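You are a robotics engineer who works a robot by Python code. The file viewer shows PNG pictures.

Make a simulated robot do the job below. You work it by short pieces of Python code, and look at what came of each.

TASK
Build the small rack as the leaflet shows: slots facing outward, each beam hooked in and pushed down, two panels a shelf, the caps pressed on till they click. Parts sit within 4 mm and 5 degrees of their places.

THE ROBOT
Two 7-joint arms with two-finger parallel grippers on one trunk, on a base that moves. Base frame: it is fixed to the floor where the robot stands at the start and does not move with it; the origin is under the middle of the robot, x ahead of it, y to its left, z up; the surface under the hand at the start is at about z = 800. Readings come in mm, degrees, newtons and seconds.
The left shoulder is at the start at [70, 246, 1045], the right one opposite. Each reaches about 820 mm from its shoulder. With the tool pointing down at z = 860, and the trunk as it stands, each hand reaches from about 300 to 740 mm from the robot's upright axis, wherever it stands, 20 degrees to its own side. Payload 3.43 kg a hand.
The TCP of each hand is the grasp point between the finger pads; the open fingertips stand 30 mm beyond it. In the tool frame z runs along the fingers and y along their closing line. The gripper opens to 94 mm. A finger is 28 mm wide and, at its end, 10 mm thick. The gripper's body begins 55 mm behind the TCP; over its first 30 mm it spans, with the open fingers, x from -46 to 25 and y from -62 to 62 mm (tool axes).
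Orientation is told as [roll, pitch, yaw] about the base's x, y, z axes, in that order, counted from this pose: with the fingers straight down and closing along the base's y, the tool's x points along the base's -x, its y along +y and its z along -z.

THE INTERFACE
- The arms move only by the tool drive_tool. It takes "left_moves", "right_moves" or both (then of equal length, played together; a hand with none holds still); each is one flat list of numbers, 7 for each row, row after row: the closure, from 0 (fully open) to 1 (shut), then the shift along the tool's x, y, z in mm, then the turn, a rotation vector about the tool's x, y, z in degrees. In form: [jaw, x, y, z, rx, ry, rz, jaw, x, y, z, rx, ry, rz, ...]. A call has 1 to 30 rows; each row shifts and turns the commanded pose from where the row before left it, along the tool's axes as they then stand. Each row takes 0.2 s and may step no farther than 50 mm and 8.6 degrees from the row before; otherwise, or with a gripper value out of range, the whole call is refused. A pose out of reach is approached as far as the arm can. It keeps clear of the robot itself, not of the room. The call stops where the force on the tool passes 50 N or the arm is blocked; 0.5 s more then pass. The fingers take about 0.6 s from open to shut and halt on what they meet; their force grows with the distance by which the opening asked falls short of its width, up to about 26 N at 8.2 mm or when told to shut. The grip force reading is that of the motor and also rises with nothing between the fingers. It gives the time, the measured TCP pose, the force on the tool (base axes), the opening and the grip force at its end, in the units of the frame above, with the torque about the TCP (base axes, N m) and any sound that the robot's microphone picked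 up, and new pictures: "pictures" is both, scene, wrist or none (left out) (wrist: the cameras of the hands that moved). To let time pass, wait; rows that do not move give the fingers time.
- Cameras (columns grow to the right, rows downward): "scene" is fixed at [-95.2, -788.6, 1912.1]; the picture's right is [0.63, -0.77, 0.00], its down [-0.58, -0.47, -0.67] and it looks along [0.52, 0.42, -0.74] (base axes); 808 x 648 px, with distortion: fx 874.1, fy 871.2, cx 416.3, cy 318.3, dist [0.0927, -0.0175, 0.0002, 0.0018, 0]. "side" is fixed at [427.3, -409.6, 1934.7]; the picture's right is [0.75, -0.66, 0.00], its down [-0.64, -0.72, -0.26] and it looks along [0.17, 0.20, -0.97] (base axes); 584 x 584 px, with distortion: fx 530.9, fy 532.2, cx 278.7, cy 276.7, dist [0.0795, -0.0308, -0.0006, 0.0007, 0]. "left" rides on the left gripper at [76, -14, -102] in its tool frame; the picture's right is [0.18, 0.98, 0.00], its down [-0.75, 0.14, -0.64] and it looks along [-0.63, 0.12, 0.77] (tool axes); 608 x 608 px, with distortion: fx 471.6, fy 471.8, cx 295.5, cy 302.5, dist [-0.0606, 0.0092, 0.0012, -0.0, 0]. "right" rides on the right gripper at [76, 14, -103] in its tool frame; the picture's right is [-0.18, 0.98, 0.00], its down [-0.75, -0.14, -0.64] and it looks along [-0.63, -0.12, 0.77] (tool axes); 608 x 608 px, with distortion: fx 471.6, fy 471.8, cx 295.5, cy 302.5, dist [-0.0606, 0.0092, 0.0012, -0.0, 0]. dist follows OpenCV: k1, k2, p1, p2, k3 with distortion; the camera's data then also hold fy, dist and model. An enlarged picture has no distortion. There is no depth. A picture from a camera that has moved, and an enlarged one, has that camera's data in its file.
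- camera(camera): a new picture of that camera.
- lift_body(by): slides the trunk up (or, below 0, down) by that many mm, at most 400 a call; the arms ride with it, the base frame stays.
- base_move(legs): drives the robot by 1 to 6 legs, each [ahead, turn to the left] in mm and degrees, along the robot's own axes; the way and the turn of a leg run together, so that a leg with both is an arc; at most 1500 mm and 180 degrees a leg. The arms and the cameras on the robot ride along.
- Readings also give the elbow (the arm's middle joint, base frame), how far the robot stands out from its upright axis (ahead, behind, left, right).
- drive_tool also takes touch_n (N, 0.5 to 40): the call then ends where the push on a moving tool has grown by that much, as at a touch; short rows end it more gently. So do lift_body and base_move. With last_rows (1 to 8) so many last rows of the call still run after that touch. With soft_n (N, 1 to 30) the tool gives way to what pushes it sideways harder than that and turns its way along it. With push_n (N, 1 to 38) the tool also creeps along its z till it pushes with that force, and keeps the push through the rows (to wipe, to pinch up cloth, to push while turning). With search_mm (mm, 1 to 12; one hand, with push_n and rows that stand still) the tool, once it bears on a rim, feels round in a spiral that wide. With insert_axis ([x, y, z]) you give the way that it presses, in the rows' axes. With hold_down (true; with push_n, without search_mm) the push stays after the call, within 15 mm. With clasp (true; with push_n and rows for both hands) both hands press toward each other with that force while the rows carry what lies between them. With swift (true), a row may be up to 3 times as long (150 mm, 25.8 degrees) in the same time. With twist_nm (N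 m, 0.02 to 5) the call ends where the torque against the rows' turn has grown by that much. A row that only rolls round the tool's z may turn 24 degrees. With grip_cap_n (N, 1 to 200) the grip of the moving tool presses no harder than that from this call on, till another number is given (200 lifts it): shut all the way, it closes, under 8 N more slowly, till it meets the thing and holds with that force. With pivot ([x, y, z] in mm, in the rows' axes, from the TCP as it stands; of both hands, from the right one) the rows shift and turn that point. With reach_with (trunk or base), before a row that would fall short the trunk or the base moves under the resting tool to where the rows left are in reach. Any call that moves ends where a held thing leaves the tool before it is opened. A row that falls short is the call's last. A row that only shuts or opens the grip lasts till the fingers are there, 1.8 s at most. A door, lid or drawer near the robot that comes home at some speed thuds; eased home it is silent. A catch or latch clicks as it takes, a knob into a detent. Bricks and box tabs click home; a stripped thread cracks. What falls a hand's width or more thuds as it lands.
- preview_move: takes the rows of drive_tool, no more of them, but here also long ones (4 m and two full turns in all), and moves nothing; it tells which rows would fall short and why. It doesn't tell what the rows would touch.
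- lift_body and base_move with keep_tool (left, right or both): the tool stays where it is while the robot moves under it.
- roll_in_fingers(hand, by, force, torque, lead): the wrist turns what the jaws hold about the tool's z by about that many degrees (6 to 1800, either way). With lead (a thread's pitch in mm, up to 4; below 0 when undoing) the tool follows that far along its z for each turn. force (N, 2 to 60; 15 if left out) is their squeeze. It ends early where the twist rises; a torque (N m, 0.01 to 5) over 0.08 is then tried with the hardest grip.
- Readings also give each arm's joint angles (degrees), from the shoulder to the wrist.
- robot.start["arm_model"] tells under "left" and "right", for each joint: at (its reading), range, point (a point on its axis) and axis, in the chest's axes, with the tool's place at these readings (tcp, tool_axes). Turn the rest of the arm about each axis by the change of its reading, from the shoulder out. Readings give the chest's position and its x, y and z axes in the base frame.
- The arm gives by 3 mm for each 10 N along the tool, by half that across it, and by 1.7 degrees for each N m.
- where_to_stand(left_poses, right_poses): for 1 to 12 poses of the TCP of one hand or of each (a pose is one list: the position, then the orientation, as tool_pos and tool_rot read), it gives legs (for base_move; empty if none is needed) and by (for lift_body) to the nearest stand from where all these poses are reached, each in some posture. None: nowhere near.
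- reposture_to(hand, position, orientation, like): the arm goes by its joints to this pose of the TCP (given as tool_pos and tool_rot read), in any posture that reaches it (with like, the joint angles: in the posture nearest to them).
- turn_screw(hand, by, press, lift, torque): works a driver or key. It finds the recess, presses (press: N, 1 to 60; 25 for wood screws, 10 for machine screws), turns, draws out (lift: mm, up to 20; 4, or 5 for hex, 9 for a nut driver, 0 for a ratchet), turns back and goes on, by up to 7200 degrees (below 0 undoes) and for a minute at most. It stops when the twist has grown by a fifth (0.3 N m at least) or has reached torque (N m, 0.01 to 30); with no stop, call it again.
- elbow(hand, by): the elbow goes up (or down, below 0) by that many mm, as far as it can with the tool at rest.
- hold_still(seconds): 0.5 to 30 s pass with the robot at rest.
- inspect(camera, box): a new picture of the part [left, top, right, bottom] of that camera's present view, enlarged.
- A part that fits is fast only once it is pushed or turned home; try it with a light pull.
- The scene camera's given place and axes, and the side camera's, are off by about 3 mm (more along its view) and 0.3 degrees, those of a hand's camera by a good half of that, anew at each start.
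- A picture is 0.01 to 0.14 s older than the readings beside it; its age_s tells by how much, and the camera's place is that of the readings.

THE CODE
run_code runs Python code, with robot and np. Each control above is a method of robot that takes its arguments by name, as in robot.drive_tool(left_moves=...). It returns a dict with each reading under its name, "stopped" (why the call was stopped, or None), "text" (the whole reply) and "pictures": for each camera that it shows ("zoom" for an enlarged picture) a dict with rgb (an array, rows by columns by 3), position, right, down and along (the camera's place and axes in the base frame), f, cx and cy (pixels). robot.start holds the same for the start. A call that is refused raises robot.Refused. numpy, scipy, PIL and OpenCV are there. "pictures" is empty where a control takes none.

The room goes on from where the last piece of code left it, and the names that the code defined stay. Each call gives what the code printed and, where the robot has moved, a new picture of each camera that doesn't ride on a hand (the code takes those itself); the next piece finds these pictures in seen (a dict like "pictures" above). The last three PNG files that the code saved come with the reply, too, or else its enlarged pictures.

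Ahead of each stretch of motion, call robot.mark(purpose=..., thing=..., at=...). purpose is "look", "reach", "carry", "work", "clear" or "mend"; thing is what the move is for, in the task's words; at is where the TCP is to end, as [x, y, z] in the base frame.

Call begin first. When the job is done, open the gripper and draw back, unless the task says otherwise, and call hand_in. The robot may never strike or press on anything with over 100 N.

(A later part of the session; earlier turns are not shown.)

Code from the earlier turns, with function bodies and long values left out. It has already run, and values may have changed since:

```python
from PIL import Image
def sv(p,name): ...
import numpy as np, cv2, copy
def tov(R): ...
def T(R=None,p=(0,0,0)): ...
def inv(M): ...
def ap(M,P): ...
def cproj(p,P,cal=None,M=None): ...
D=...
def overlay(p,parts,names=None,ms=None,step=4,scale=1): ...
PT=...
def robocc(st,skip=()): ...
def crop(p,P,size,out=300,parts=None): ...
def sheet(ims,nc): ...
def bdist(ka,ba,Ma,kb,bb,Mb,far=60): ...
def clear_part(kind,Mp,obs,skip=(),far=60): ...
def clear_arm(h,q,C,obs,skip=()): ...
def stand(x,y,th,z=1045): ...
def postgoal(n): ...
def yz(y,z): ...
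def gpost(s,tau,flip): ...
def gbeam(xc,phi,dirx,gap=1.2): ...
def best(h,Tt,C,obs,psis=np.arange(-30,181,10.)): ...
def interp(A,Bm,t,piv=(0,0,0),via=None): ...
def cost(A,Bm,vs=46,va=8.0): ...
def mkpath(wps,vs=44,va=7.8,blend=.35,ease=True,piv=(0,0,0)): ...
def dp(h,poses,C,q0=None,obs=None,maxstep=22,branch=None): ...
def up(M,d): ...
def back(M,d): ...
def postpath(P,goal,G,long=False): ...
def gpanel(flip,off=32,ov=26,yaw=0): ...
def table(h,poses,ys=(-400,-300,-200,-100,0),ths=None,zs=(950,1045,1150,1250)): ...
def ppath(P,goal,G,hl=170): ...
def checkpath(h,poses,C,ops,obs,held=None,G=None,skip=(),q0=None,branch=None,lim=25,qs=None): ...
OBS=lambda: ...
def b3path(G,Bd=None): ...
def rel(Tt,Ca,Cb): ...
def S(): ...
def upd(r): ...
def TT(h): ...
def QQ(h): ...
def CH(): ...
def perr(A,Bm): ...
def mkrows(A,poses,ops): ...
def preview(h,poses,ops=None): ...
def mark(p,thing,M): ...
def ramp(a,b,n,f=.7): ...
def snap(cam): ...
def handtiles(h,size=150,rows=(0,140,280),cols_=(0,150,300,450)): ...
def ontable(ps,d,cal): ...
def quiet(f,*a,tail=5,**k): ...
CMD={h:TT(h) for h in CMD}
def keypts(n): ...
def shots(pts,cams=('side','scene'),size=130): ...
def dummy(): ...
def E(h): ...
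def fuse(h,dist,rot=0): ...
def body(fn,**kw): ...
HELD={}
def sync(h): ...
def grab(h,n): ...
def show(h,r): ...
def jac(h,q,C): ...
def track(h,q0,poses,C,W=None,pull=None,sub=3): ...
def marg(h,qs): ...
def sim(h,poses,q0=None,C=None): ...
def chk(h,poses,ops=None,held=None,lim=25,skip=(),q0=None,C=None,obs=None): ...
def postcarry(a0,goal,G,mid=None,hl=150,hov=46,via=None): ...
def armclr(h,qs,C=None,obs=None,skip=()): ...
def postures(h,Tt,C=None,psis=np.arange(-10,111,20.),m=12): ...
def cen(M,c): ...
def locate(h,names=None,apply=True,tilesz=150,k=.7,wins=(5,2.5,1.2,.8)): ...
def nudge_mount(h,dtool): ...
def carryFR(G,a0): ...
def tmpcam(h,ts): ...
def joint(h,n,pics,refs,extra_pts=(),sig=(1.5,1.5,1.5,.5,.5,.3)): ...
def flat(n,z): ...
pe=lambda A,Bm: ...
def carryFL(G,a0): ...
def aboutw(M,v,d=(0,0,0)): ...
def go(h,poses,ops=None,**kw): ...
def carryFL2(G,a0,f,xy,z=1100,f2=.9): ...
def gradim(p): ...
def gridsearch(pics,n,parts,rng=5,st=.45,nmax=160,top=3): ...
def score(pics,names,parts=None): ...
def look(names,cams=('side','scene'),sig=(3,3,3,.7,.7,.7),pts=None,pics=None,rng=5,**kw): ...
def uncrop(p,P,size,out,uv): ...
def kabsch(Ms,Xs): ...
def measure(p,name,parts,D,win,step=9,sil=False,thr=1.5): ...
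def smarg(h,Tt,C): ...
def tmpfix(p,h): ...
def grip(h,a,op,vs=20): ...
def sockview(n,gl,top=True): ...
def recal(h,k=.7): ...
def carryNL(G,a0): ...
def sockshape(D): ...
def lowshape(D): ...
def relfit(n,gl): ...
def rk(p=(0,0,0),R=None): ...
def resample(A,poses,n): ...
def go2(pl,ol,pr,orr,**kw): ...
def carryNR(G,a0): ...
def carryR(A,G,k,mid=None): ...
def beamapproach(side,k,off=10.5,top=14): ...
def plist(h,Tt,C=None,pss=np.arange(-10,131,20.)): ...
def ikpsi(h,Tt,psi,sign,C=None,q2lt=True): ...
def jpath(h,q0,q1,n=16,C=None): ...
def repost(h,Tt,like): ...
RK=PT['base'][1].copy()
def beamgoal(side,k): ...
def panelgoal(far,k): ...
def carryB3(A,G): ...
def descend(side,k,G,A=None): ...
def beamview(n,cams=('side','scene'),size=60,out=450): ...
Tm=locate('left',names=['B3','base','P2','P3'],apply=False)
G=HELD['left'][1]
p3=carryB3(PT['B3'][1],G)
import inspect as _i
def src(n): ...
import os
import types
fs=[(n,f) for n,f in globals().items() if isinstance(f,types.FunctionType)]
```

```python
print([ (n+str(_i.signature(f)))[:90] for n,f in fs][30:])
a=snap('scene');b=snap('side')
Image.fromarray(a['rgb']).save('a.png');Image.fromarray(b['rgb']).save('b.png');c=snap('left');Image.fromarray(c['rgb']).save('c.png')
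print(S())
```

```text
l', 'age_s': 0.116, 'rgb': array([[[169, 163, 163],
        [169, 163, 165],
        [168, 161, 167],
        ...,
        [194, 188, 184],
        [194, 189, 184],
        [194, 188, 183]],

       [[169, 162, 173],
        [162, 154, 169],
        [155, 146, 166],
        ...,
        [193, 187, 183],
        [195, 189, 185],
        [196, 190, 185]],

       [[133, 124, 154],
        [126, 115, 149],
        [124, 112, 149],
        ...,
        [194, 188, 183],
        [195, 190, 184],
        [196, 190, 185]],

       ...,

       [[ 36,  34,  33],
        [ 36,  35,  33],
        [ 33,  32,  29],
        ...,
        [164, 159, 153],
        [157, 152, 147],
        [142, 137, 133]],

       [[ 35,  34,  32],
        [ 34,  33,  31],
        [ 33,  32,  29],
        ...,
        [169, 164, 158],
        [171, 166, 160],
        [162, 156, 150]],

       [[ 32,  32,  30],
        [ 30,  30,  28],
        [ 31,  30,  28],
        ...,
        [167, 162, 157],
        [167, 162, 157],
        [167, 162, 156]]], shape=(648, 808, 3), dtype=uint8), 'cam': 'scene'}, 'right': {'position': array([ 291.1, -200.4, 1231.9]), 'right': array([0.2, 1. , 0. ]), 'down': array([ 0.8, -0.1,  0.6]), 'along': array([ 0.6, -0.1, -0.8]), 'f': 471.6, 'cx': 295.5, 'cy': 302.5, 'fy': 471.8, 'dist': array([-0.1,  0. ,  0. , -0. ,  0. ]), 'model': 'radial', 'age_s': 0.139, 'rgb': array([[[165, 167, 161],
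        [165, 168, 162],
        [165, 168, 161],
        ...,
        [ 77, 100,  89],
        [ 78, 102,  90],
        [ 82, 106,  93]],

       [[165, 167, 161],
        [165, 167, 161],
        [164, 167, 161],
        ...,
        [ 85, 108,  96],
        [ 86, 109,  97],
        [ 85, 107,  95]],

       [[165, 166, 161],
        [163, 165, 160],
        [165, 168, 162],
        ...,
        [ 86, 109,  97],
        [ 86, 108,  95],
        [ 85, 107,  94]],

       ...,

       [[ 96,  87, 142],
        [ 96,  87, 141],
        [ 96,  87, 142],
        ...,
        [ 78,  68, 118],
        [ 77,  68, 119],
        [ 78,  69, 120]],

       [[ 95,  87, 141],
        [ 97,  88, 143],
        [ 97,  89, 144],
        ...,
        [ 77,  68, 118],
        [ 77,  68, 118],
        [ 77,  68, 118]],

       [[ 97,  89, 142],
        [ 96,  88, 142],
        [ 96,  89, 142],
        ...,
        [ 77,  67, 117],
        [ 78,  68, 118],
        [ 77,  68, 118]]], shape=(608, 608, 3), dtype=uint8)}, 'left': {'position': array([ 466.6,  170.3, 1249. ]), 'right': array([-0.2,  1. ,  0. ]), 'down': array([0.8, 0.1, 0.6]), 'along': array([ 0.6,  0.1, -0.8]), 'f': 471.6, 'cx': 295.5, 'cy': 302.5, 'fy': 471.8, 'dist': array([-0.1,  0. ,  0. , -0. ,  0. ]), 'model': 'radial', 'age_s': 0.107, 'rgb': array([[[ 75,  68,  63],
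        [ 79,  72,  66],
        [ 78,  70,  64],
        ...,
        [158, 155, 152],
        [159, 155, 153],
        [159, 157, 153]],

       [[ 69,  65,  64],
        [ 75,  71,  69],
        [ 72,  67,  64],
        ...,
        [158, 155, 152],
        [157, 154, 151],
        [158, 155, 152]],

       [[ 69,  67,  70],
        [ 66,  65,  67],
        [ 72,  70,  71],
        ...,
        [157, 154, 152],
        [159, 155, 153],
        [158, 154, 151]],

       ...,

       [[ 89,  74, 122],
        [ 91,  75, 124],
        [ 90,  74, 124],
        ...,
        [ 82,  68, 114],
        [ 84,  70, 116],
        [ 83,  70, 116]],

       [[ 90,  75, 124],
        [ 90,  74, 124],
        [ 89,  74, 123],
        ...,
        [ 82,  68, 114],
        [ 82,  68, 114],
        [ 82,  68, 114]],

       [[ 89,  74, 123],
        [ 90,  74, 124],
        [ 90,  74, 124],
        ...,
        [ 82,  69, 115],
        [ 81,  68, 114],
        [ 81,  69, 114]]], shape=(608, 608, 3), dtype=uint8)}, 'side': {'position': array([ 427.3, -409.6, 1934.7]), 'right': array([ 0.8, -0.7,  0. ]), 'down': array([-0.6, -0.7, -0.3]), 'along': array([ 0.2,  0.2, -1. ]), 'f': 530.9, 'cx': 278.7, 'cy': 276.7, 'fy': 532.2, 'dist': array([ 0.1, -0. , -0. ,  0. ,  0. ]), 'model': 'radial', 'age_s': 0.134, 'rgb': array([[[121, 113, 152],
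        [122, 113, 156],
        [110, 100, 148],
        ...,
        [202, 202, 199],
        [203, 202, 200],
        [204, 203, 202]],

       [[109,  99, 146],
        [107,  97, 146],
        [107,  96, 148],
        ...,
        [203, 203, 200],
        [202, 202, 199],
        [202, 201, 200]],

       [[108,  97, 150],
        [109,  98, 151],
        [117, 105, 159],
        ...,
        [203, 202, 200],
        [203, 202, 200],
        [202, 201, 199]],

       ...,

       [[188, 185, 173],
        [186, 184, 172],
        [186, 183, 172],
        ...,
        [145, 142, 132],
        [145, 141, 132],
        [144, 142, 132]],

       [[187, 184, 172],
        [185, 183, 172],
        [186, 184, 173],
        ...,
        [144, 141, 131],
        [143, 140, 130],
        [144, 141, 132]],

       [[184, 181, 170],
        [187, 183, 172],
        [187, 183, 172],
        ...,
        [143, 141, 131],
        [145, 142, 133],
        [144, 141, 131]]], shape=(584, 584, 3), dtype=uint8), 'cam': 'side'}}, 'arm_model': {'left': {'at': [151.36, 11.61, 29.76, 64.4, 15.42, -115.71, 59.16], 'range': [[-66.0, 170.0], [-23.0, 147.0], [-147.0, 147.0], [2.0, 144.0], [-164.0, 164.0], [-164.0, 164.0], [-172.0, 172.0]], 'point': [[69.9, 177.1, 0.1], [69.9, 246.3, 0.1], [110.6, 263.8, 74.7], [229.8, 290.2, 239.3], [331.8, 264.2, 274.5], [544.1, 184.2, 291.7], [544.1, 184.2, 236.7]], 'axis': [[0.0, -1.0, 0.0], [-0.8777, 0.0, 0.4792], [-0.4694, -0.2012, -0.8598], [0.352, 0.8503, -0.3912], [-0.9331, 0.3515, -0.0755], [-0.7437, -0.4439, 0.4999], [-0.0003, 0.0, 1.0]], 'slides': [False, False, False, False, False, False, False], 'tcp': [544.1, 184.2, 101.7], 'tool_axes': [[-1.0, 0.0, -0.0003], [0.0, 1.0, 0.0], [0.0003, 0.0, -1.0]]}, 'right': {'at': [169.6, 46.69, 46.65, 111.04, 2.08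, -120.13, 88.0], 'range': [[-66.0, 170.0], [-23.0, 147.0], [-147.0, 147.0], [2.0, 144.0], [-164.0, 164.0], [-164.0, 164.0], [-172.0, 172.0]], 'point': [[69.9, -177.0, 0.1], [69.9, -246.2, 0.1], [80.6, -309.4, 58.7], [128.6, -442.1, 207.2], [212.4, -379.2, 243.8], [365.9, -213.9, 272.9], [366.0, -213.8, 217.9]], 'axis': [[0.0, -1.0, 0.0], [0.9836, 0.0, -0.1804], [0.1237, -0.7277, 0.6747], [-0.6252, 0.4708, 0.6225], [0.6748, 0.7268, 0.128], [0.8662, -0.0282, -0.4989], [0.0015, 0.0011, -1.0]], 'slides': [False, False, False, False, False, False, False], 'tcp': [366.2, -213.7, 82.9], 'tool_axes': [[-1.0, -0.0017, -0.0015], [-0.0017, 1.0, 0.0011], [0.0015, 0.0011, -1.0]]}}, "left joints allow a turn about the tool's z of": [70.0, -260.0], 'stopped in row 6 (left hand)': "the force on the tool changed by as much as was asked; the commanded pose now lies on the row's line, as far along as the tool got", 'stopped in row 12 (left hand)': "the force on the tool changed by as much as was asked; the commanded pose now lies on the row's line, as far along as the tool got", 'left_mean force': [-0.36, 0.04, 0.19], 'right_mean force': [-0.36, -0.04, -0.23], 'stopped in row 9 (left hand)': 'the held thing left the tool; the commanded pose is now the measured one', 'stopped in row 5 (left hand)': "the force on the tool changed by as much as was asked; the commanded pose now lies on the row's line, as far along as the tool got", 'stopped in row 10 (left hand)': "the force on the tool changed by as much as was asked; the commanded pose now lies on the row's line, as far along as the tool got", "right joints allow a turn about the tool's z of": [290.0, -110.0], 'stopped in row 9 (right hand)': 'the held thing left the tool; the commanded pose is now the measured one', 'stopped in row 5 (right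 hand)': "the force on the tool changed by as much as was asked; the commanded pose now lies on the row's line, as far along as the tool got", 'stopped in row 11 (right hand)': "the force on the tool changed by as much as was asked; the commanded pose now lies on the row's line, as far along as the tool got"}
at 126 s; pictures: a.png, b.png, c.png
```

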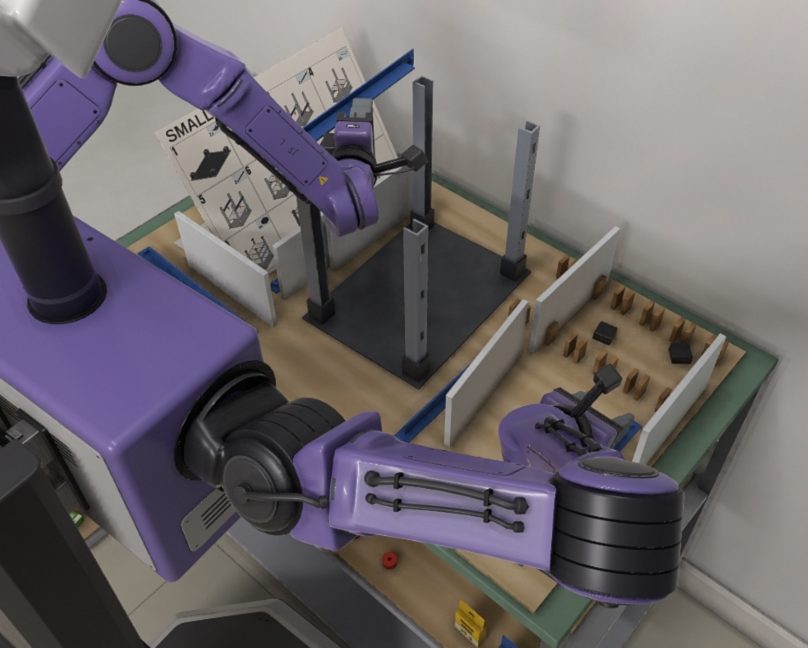

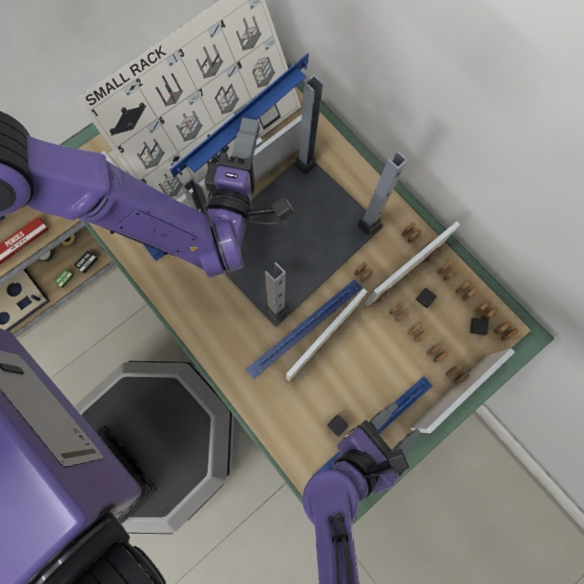

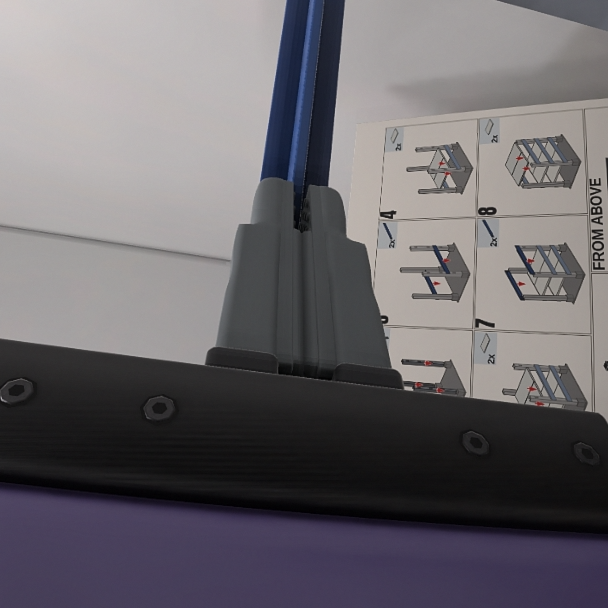

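```python
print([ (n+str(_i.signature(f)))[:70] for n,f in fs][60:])
hi,md,pre=beamapproach('L',0)
print(pe(PT['B3'][1],hi))
look('B3',sig=(2,2,2,1,.5,.5),rng=3)
print(pe(PT['B3'][1],hi))
G=HELD['left'][1];print(np.round(G,2))
ps=descend('L',0,G,A=PT['B3'][1]);qs=chk('left',ps)
for P in ps: print(np.round(ap(inv(RK),(P@inv(G))[:3,3]),1),end=' ')
preview('left',ps)
beamview('B3')
```

```text
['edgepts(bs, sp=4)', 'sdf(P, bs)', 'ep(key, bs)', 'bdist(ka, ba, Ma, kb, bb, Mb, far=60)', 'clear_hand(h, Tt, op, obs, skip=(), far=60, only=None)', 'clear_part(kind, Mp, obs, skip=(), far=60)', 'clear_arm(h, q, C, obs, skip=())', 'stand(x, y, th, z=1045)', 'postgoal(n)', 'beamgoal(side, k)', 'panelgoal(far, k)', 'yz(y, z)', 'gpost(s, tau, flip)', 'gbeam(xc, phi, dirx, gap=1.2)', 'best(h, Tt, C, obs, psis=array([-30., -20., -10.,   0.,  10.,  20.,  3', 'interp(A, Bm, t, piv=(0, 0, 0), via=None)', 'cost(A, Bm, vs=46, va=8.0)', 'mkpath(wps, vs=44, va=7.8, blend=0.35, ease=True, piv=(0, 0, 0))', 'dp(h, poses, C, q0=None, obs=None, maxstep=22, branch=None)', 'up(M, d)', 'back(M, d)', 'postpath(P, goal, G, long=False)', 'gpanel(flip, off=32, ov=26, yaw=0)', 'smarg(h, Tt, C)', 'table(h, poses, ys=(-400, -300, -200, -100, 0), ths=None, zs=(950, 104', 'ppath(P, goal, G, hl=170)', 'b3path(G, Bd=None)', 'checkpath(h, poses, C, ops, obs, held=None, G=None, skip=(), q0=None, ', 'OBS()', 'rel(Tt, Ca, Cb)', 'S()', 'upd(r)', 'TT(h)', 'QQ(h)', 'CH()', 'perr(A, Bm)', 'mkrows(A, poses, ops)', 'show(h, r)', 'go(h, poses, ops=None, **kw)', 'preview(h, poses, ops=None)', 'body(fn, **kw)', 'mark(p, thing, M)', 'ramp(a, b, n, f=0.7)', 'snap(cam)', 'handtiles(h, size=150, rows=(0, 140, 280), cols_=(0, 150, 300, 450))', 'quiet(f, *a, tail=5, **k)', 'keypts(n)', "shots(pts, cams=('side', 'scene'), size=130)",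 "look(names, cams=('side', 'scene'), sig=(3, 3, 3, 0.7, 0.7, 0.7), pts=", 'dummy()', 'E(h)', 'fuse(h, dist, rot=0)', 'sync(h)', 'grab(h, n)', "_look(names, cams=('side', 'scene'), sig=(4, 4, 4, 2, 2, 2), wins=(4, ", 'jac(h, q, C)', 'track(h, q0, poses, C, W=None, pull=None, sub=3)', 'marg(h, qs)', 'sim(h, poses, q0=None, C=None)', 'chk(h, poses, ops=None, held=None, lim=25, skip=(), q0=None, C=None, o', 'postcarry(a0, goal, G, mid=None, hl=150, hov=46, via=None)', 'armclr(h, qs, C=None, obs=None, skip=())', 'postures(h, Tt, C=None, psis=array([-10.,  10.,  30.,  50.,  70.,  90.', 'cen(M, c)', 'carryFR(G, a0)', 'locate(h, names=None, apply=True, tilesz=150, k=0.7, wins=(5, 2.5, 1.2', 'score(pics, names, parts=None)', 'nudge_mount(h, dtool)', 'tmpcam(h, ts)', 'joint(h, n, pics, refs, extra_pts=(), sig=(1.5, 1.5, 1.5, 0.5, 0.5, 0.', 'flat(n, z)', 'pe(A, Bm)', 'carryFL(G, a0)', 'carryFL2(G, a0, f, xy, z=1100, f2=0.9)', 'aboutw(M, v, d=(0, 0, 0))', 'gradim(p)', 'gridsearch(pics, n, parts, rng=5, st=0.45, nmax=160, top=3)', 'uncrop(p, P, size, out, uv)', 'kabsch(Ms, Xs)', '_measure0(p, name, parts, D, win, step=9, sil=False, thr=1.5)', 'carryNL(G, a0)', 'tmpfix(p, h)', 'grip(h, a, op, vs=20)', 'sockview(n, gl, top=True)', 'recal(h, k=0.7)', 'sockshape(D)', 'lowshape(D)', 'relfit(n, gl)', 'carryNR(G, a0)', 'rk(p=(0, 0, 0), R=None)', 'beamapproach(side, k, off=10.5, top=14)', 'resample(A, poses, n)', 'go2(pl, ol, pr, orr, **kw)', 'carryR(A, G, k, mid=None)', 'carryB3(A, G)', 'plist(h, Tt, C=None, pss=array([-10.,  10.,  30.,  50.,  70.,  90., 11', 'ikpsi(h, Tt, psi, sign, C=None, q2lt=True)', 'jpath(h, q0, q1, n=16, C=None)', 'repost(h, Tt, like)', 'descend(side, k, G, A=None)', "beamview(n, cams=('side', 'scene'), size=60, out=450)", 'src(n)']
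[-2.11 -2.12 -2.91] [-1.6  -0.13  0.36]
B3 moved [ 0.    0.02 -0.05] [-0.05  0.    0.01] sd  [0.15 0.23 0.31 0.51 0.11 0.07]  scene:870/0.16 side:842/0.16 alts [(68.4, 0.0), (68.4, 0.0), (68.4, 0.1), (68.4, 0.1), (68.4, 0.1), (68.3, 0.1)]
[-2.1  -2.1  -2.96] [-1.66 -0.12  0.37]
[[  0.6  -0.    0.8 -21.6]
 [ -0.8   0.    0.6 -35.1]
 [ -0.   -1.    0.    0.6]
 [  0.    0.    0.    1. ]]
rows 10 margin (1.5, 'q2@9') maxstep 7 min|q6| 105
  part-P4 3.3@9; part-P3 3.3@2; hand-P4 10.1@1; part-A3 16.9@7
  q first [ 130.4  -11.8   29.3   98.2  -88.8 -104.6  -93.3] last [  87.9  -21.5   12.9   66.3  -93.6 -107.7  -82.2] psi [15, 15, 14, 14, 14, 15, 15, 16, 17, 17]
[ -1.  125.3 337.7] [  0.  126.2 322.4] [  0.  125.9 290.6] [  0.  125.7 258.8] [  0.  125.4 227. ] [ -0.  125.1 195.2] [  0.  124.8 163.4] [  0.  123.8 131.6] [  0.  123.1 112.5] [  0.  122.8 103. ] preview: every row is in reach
at 126 s; pictures: scene, side, z.png, a.png
```

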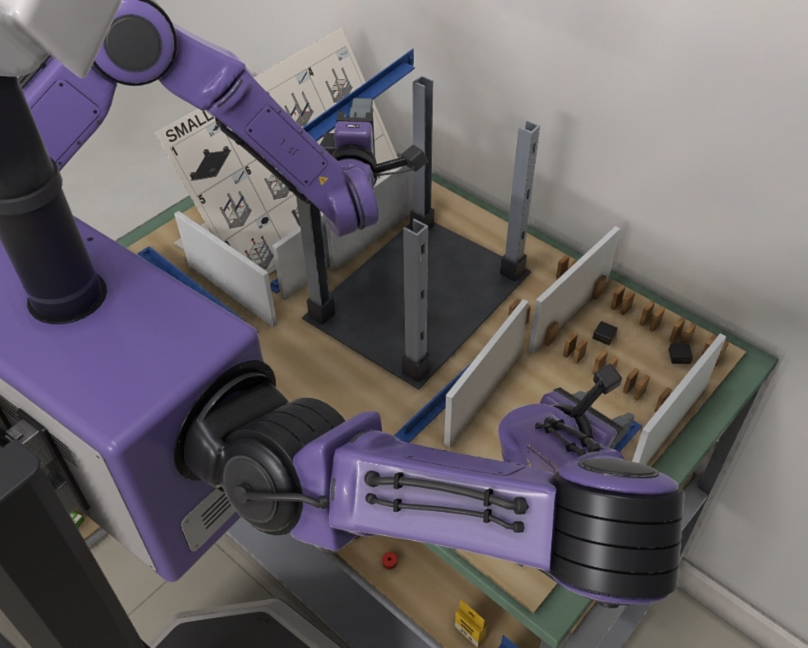

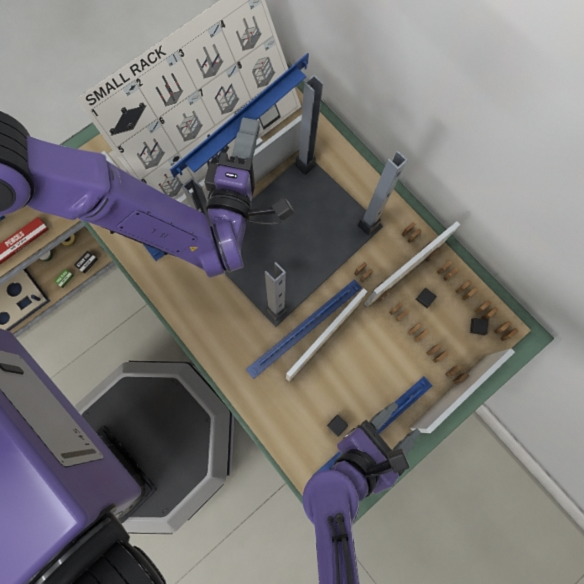

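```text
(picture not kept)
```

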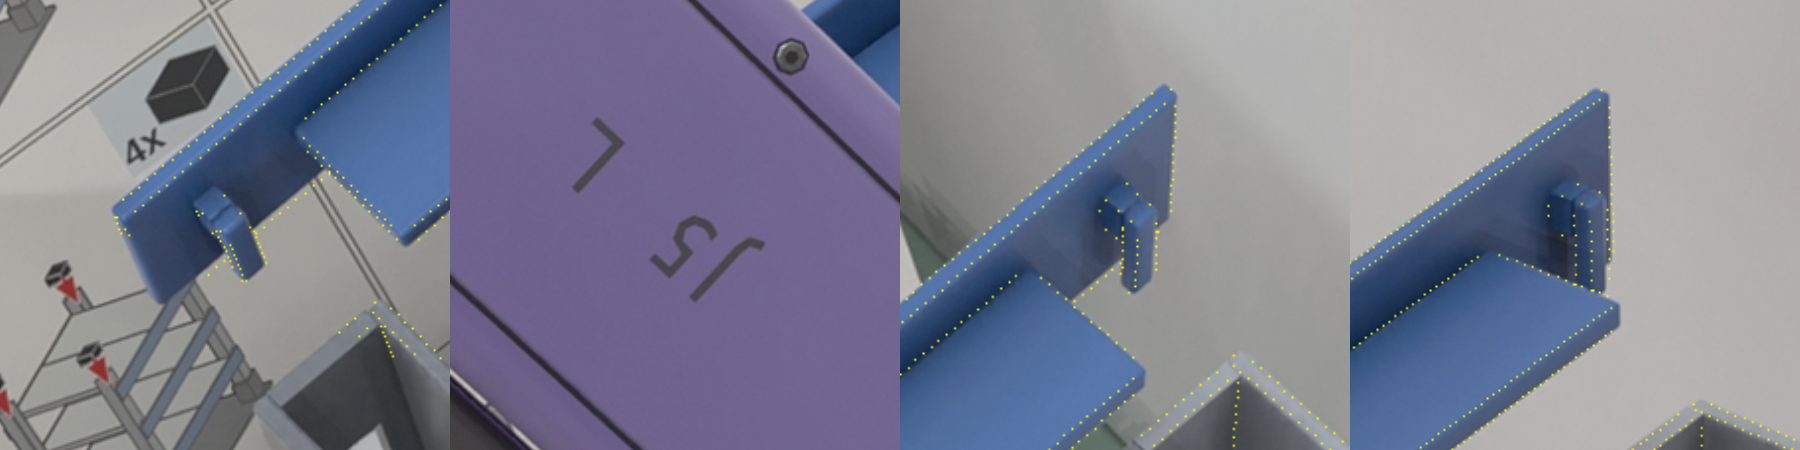

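```python
mark('carry','beam for the lowest left slots',beamgoal('L',0)@G)
r=go('left',ps,0)
print(pe(PT['B3'][1],pre))
look('B3',sig=(2,2,2,1.5,.7,.7),rng=3)
print(pe(PT['B3'][1],pre))
beamview('B3')
```

```text
t 128.9 left stop: None pos [684.9 -47.8 912.9] F [-0.8 -0.5 -1.3] M [-0.03  0.01  0.  ] op 3.4 grip 26.0 q [  85.  -13.   24.   66. -103. -115.  -84.] psi 32
   err [ 1.  -2.  -2.7] [ 0.03 -0.06 -0.11]
[ 0.29 -0.58 -0.75] [ 0.01 -0.02 -0.03]
B3 moved [ 1.26 -0.86  2.55] [-0.59 -0.03 -1.05] sd  [0.33 0.23 0.36 0.72 0.24 0.14]  scene:761/0.10 side:698/0.14 alts [(44.8, 0.0), (44.7, 0.2), (44.7, 0.2), (44.6, 0.2), (44.5, 0.2), (32.1, 1.8)]
[ 1.55 -1.44  1.8 ] [-0.58 -0.04 -1.08]
at 129 s; pictures: scene, side, z.png, a.png
```

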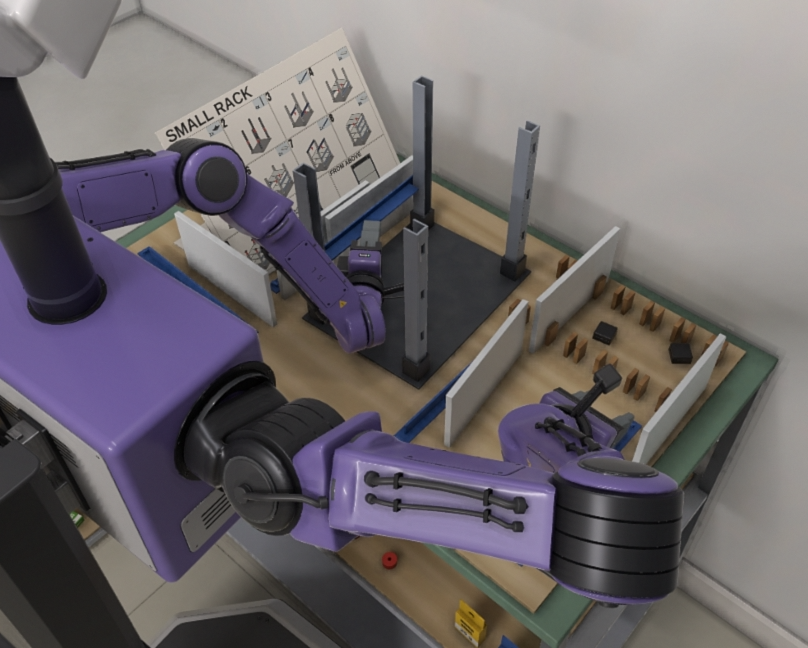

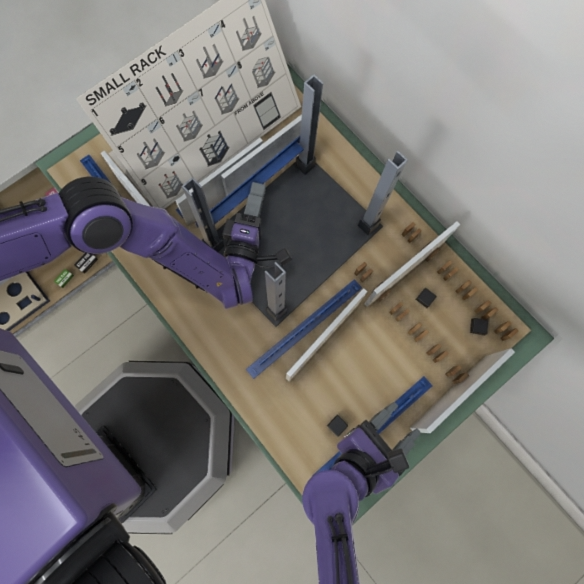

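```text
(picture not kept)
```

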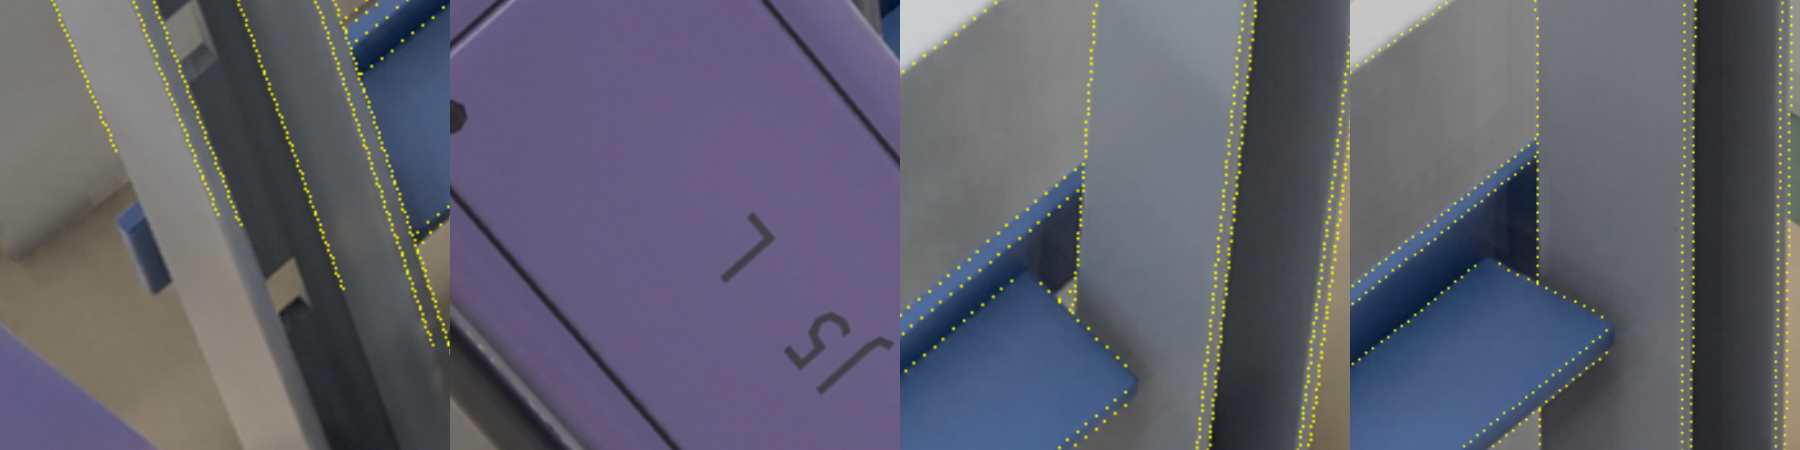

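```python
c=snap('left');c['occ']=robocc(S())
Image.fromarray(overlay(c,PT,step=4,scale=1.6)).save('b.png')
P=ap(PT['B3'][1],[140,-3,0]);print(cproj(c,P))
ims=[]
for x in(-110,-60,60,110):
    P=ap(PT['B3'][1],[x,-8,0])
    for p in shots([P],('side','scene'),60):ims.append(crop(p,P,60,450,PT))
sv(sheet(ims,4),'a.png')
```

```text
[[320.1 -45.3]]
at 129 s; pictures: b.png, a.png
```

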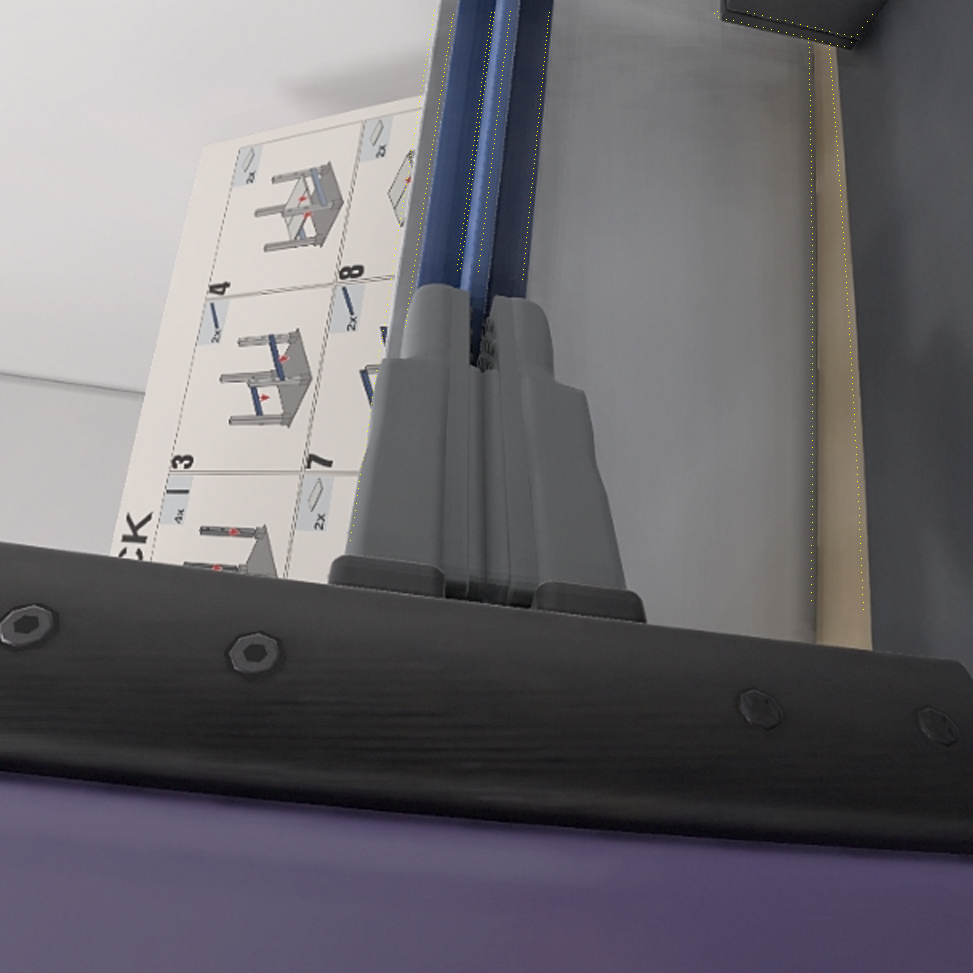

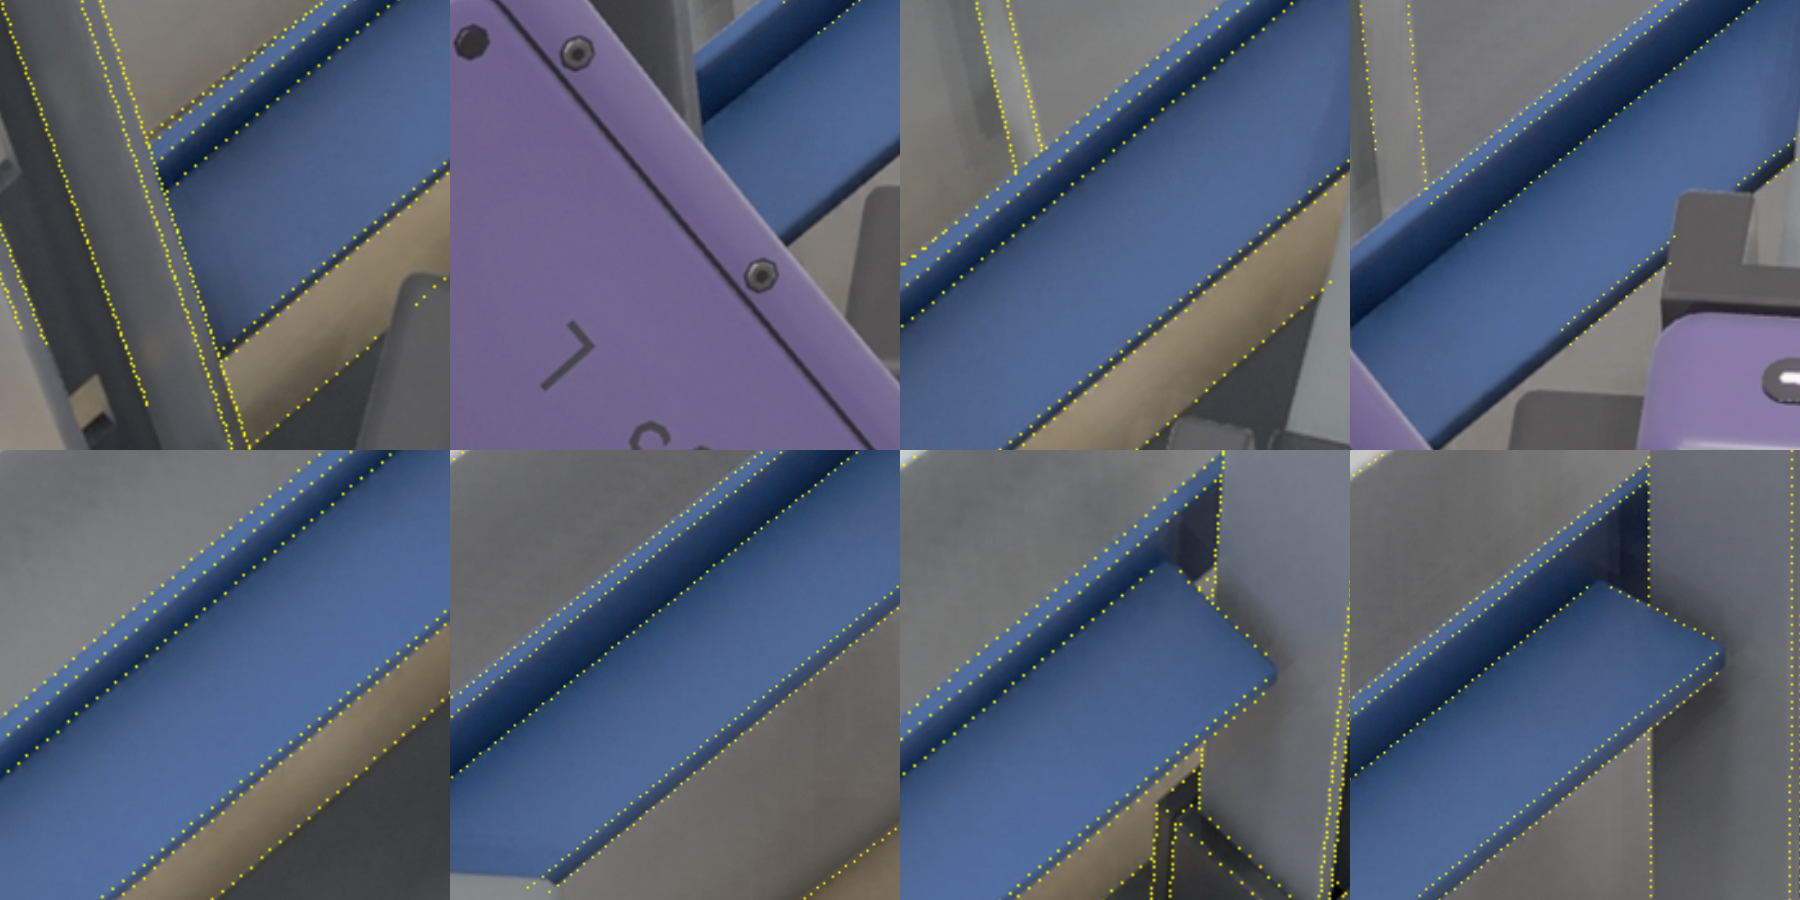

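```python
G=HELD['left'][1]
gl=beamgoal('L',0);ny=RK[:3,1]
ins=up(gl,[0,0,11.5])
W=[up(ins,ny*8.5),up(ins,ny*5),up(ins,ny*2),up(ins,ny*.2),up(ins,ny*-1.2)]
mark('work','hook the beam into the lowest left slots',gl@G)
r=go('left',[w@G for w in W],0,touch_n=4)
print(pe(PT['B3'][1],ins))
look('B3',sig=(2,2,2,1.5,.7,.7),rng=3)
print(pe(PT['B3'][1],ins))
beamview('B3')
```

```text
t 130.3 left stop: None pos [684.5 -55.2 912. ] F [ 0.  -0.2 -0.3] M [-0.03  0.   -0.01] op 3.4 grip 26.4 q [  82.  -14.   25.   62. -102. -117.  -85.] psi 34
   err [ 0.8  1.8 -0.7] [ 0.   -0.17  0.03]
[ 0.04 -1.2   0.  ] [-0. -0. -0.]
B3 moved [ 0.21  2.91 -0.14] [0.22 0.15 0.17] sd  [0.23 0.23 0.36 0.72 0.18 0.1 ]  scene:762/0.12 side:716/0.14 alts [(48.6, 0.0), (48.5, 0.5), (48.5, 0.6), (47.9, 0.5), (44.3, 1.8), (39.2, 2.5)]
[ 0.25  1.71 -0.14] [0.22 0.15 0.17]
at 130 s; pictures: scene, side, z.png, a.png
```

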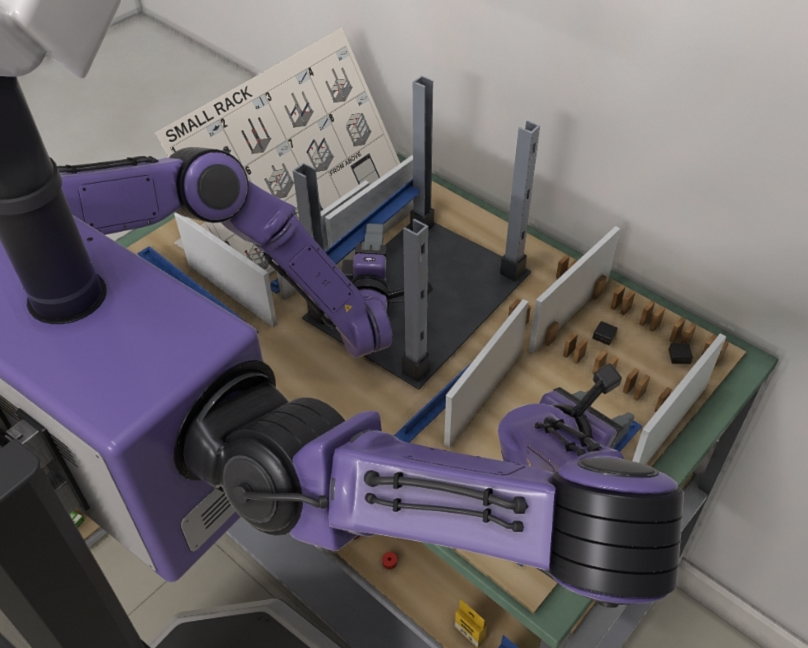

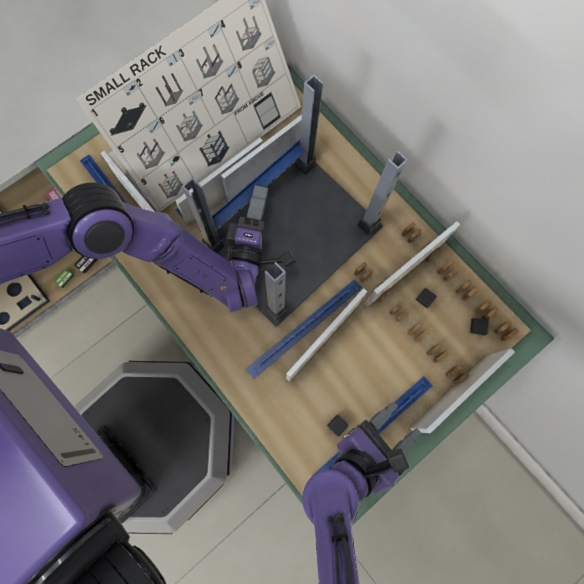

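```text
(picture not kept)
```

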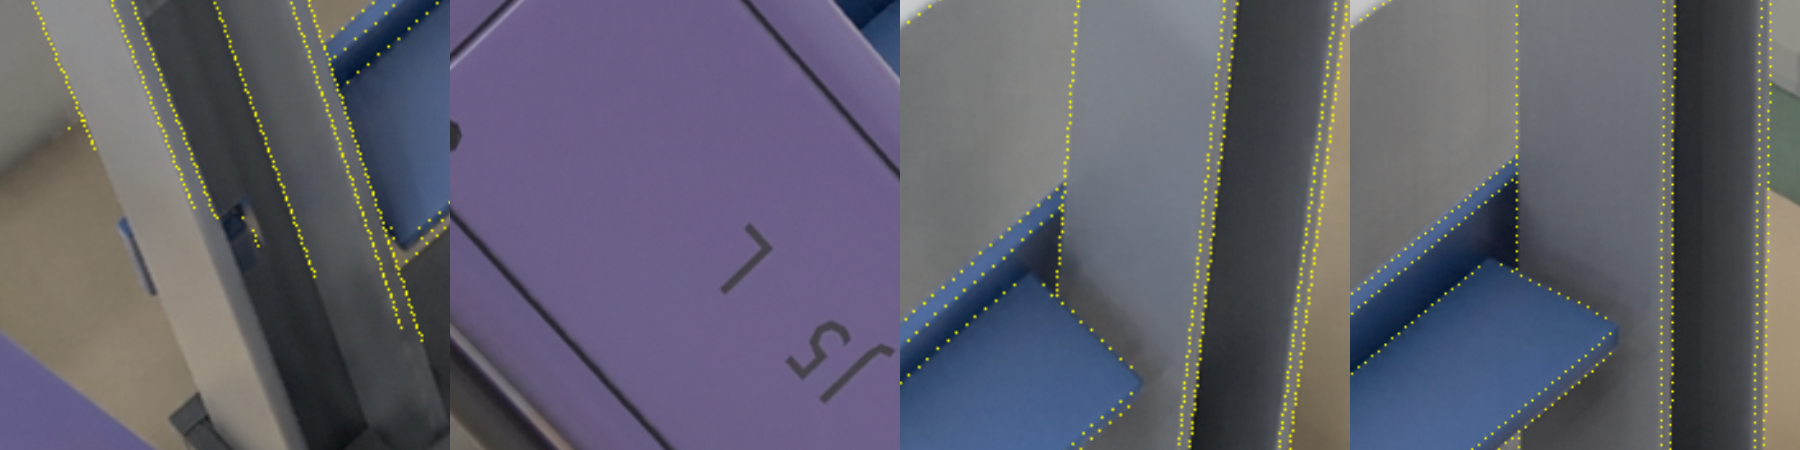

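```python
G=HELD['left'][1]
W=[up(ins,ny*.3),up(ins,ny*-.8),up(ins,ny*-1.6)]
r=go('left',[w@G for w in W],0,touch_n=3)
print(pe(PT['B3'][1],ins))
look('B3',sig=(2,2,2,1.5,.7,.7),rng=3)
print(pe(PT['B3'][1],ins))
```

```text
t 131.3 left stop: None pos [684.  -58.5 912.1] F [-0.4  1.9 -1.8] M [-0.07  0.05 -0.13] op 3.4 grip 26.0 q [  82.  -12.   29.   62. -105. -119.  -86.] psi 39
   err [ 0.6  1.7 -0.8] [ 0.14 -0.07  0.2 ]
[ 0.06 -1.6   0.  ] [ 0.  0. -0.]
B3 moved [0.19 0.66 0.15] [-0.26 -0.1  -0.  ] sd  [0.21 0.22 0.36 0.71 0.17 0.1 ]  scene:762/0.09 side:703/0.13 alts [(47.9, 0.0), (47.7, 0.0), (47.5, 0.2), (47.4, 0.3), (47.4, 0.2), (47.1, 0.3)]
[ 0.25 -0.94  0.15] [-0.26 -0.1  -0.  ]
at 131 s; pictures: scene, side, z.png
```

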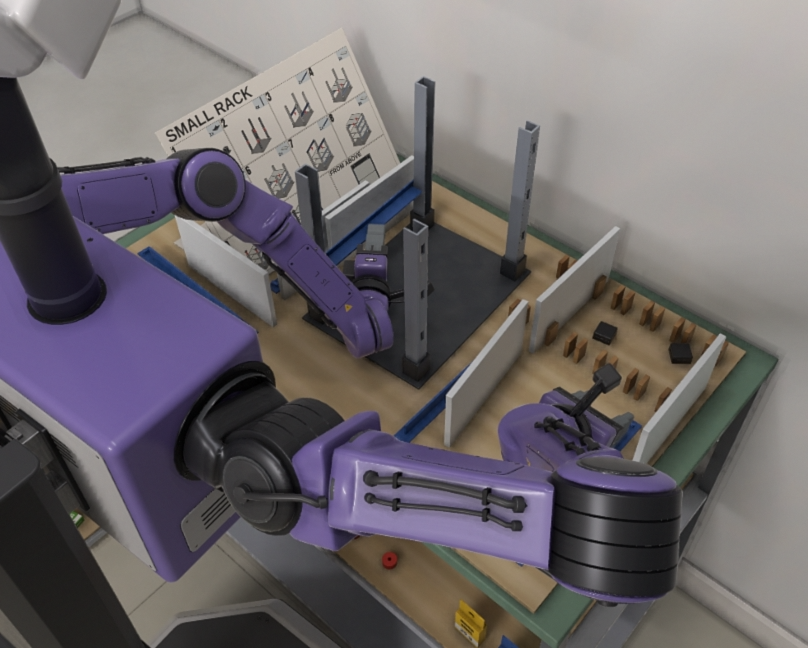

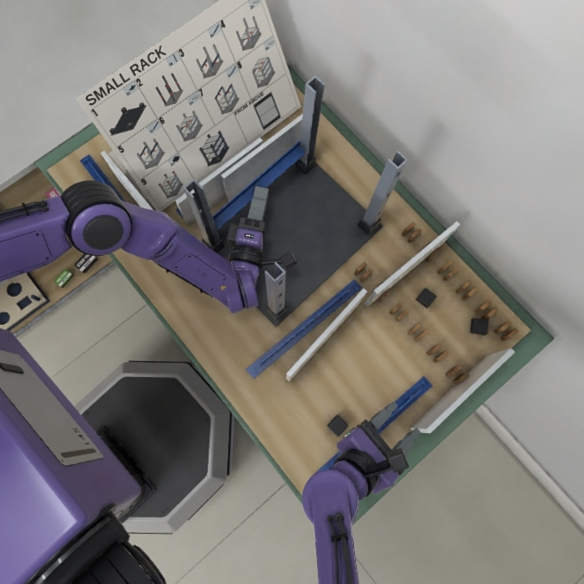

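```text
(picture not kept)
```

```python
G=HELD['left'][1]
W=[up(ins,ny*-.5+[0,0,-z]) for z in(3,7,10,12.5,14.5,16)]
mark('work','push the beam down in its slots',gl@G)
r=go('left',[w@G for w in W],0,touch_n=12)
print(pe(PT['B3'][1],gl))
look('B3',sig=(2,2,3,1.5,.7,.7),rng=4)
print(pe(PT['B3'][1],gl))
beamview('B3')
```

```text
t 133.5 left stop: stopped in row 6 (left hand): the force on the tool changed by as much as was asked; the commanded pose now lies on the row's line, as far along as the tool got pos [685.1 -58.  900.3] F [0.5 2.3 4. ] M [0.01 0.11 0.02] op 3.4 grip 26.1 q [  79.  -13.   27.   58. -106. -117.  -87.] psi 38
   >> stopped in row 6 (left hand): the force on the tool changed by as much as was asked; the commanded pose now lies on the row's line, as far along as the tool got
   err [1.9 1.8 3.7] [ 0.72 -0.29  0.27]
[ 1.72  1.34 -0.23] [ 0.72 -0.29  0.27]
B3 moved [-0.58 -1.9   0.48] [-0.02  0.37 -0.25] sd  [0.19 0.24 0.37 0.73 0.16 0.1 ]  scene:786/0.12 side:681/0.15 alts [(50.4, 0.0), (50.2, 0.1), (50.1, 0.3), (50.0, 0.4), (50.0, 0.1), (36.1, 2.5)]
[ 1.15 -0.56  0.25] [0.69 0.07 0.02]
at 133 s; pictures: scene, side, z.png, a.png
```

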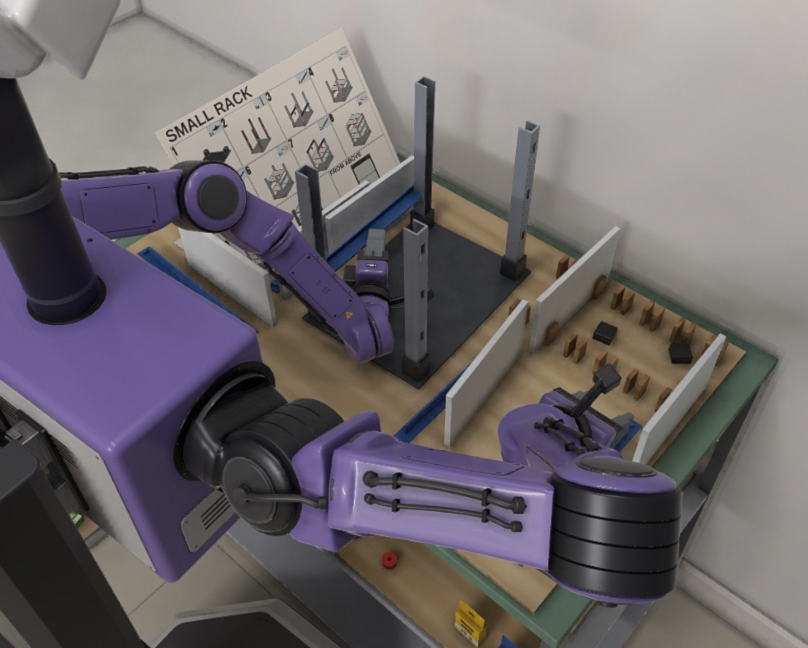

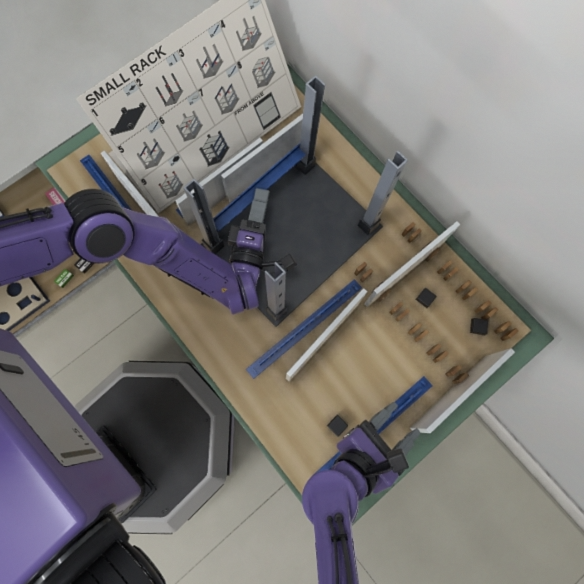

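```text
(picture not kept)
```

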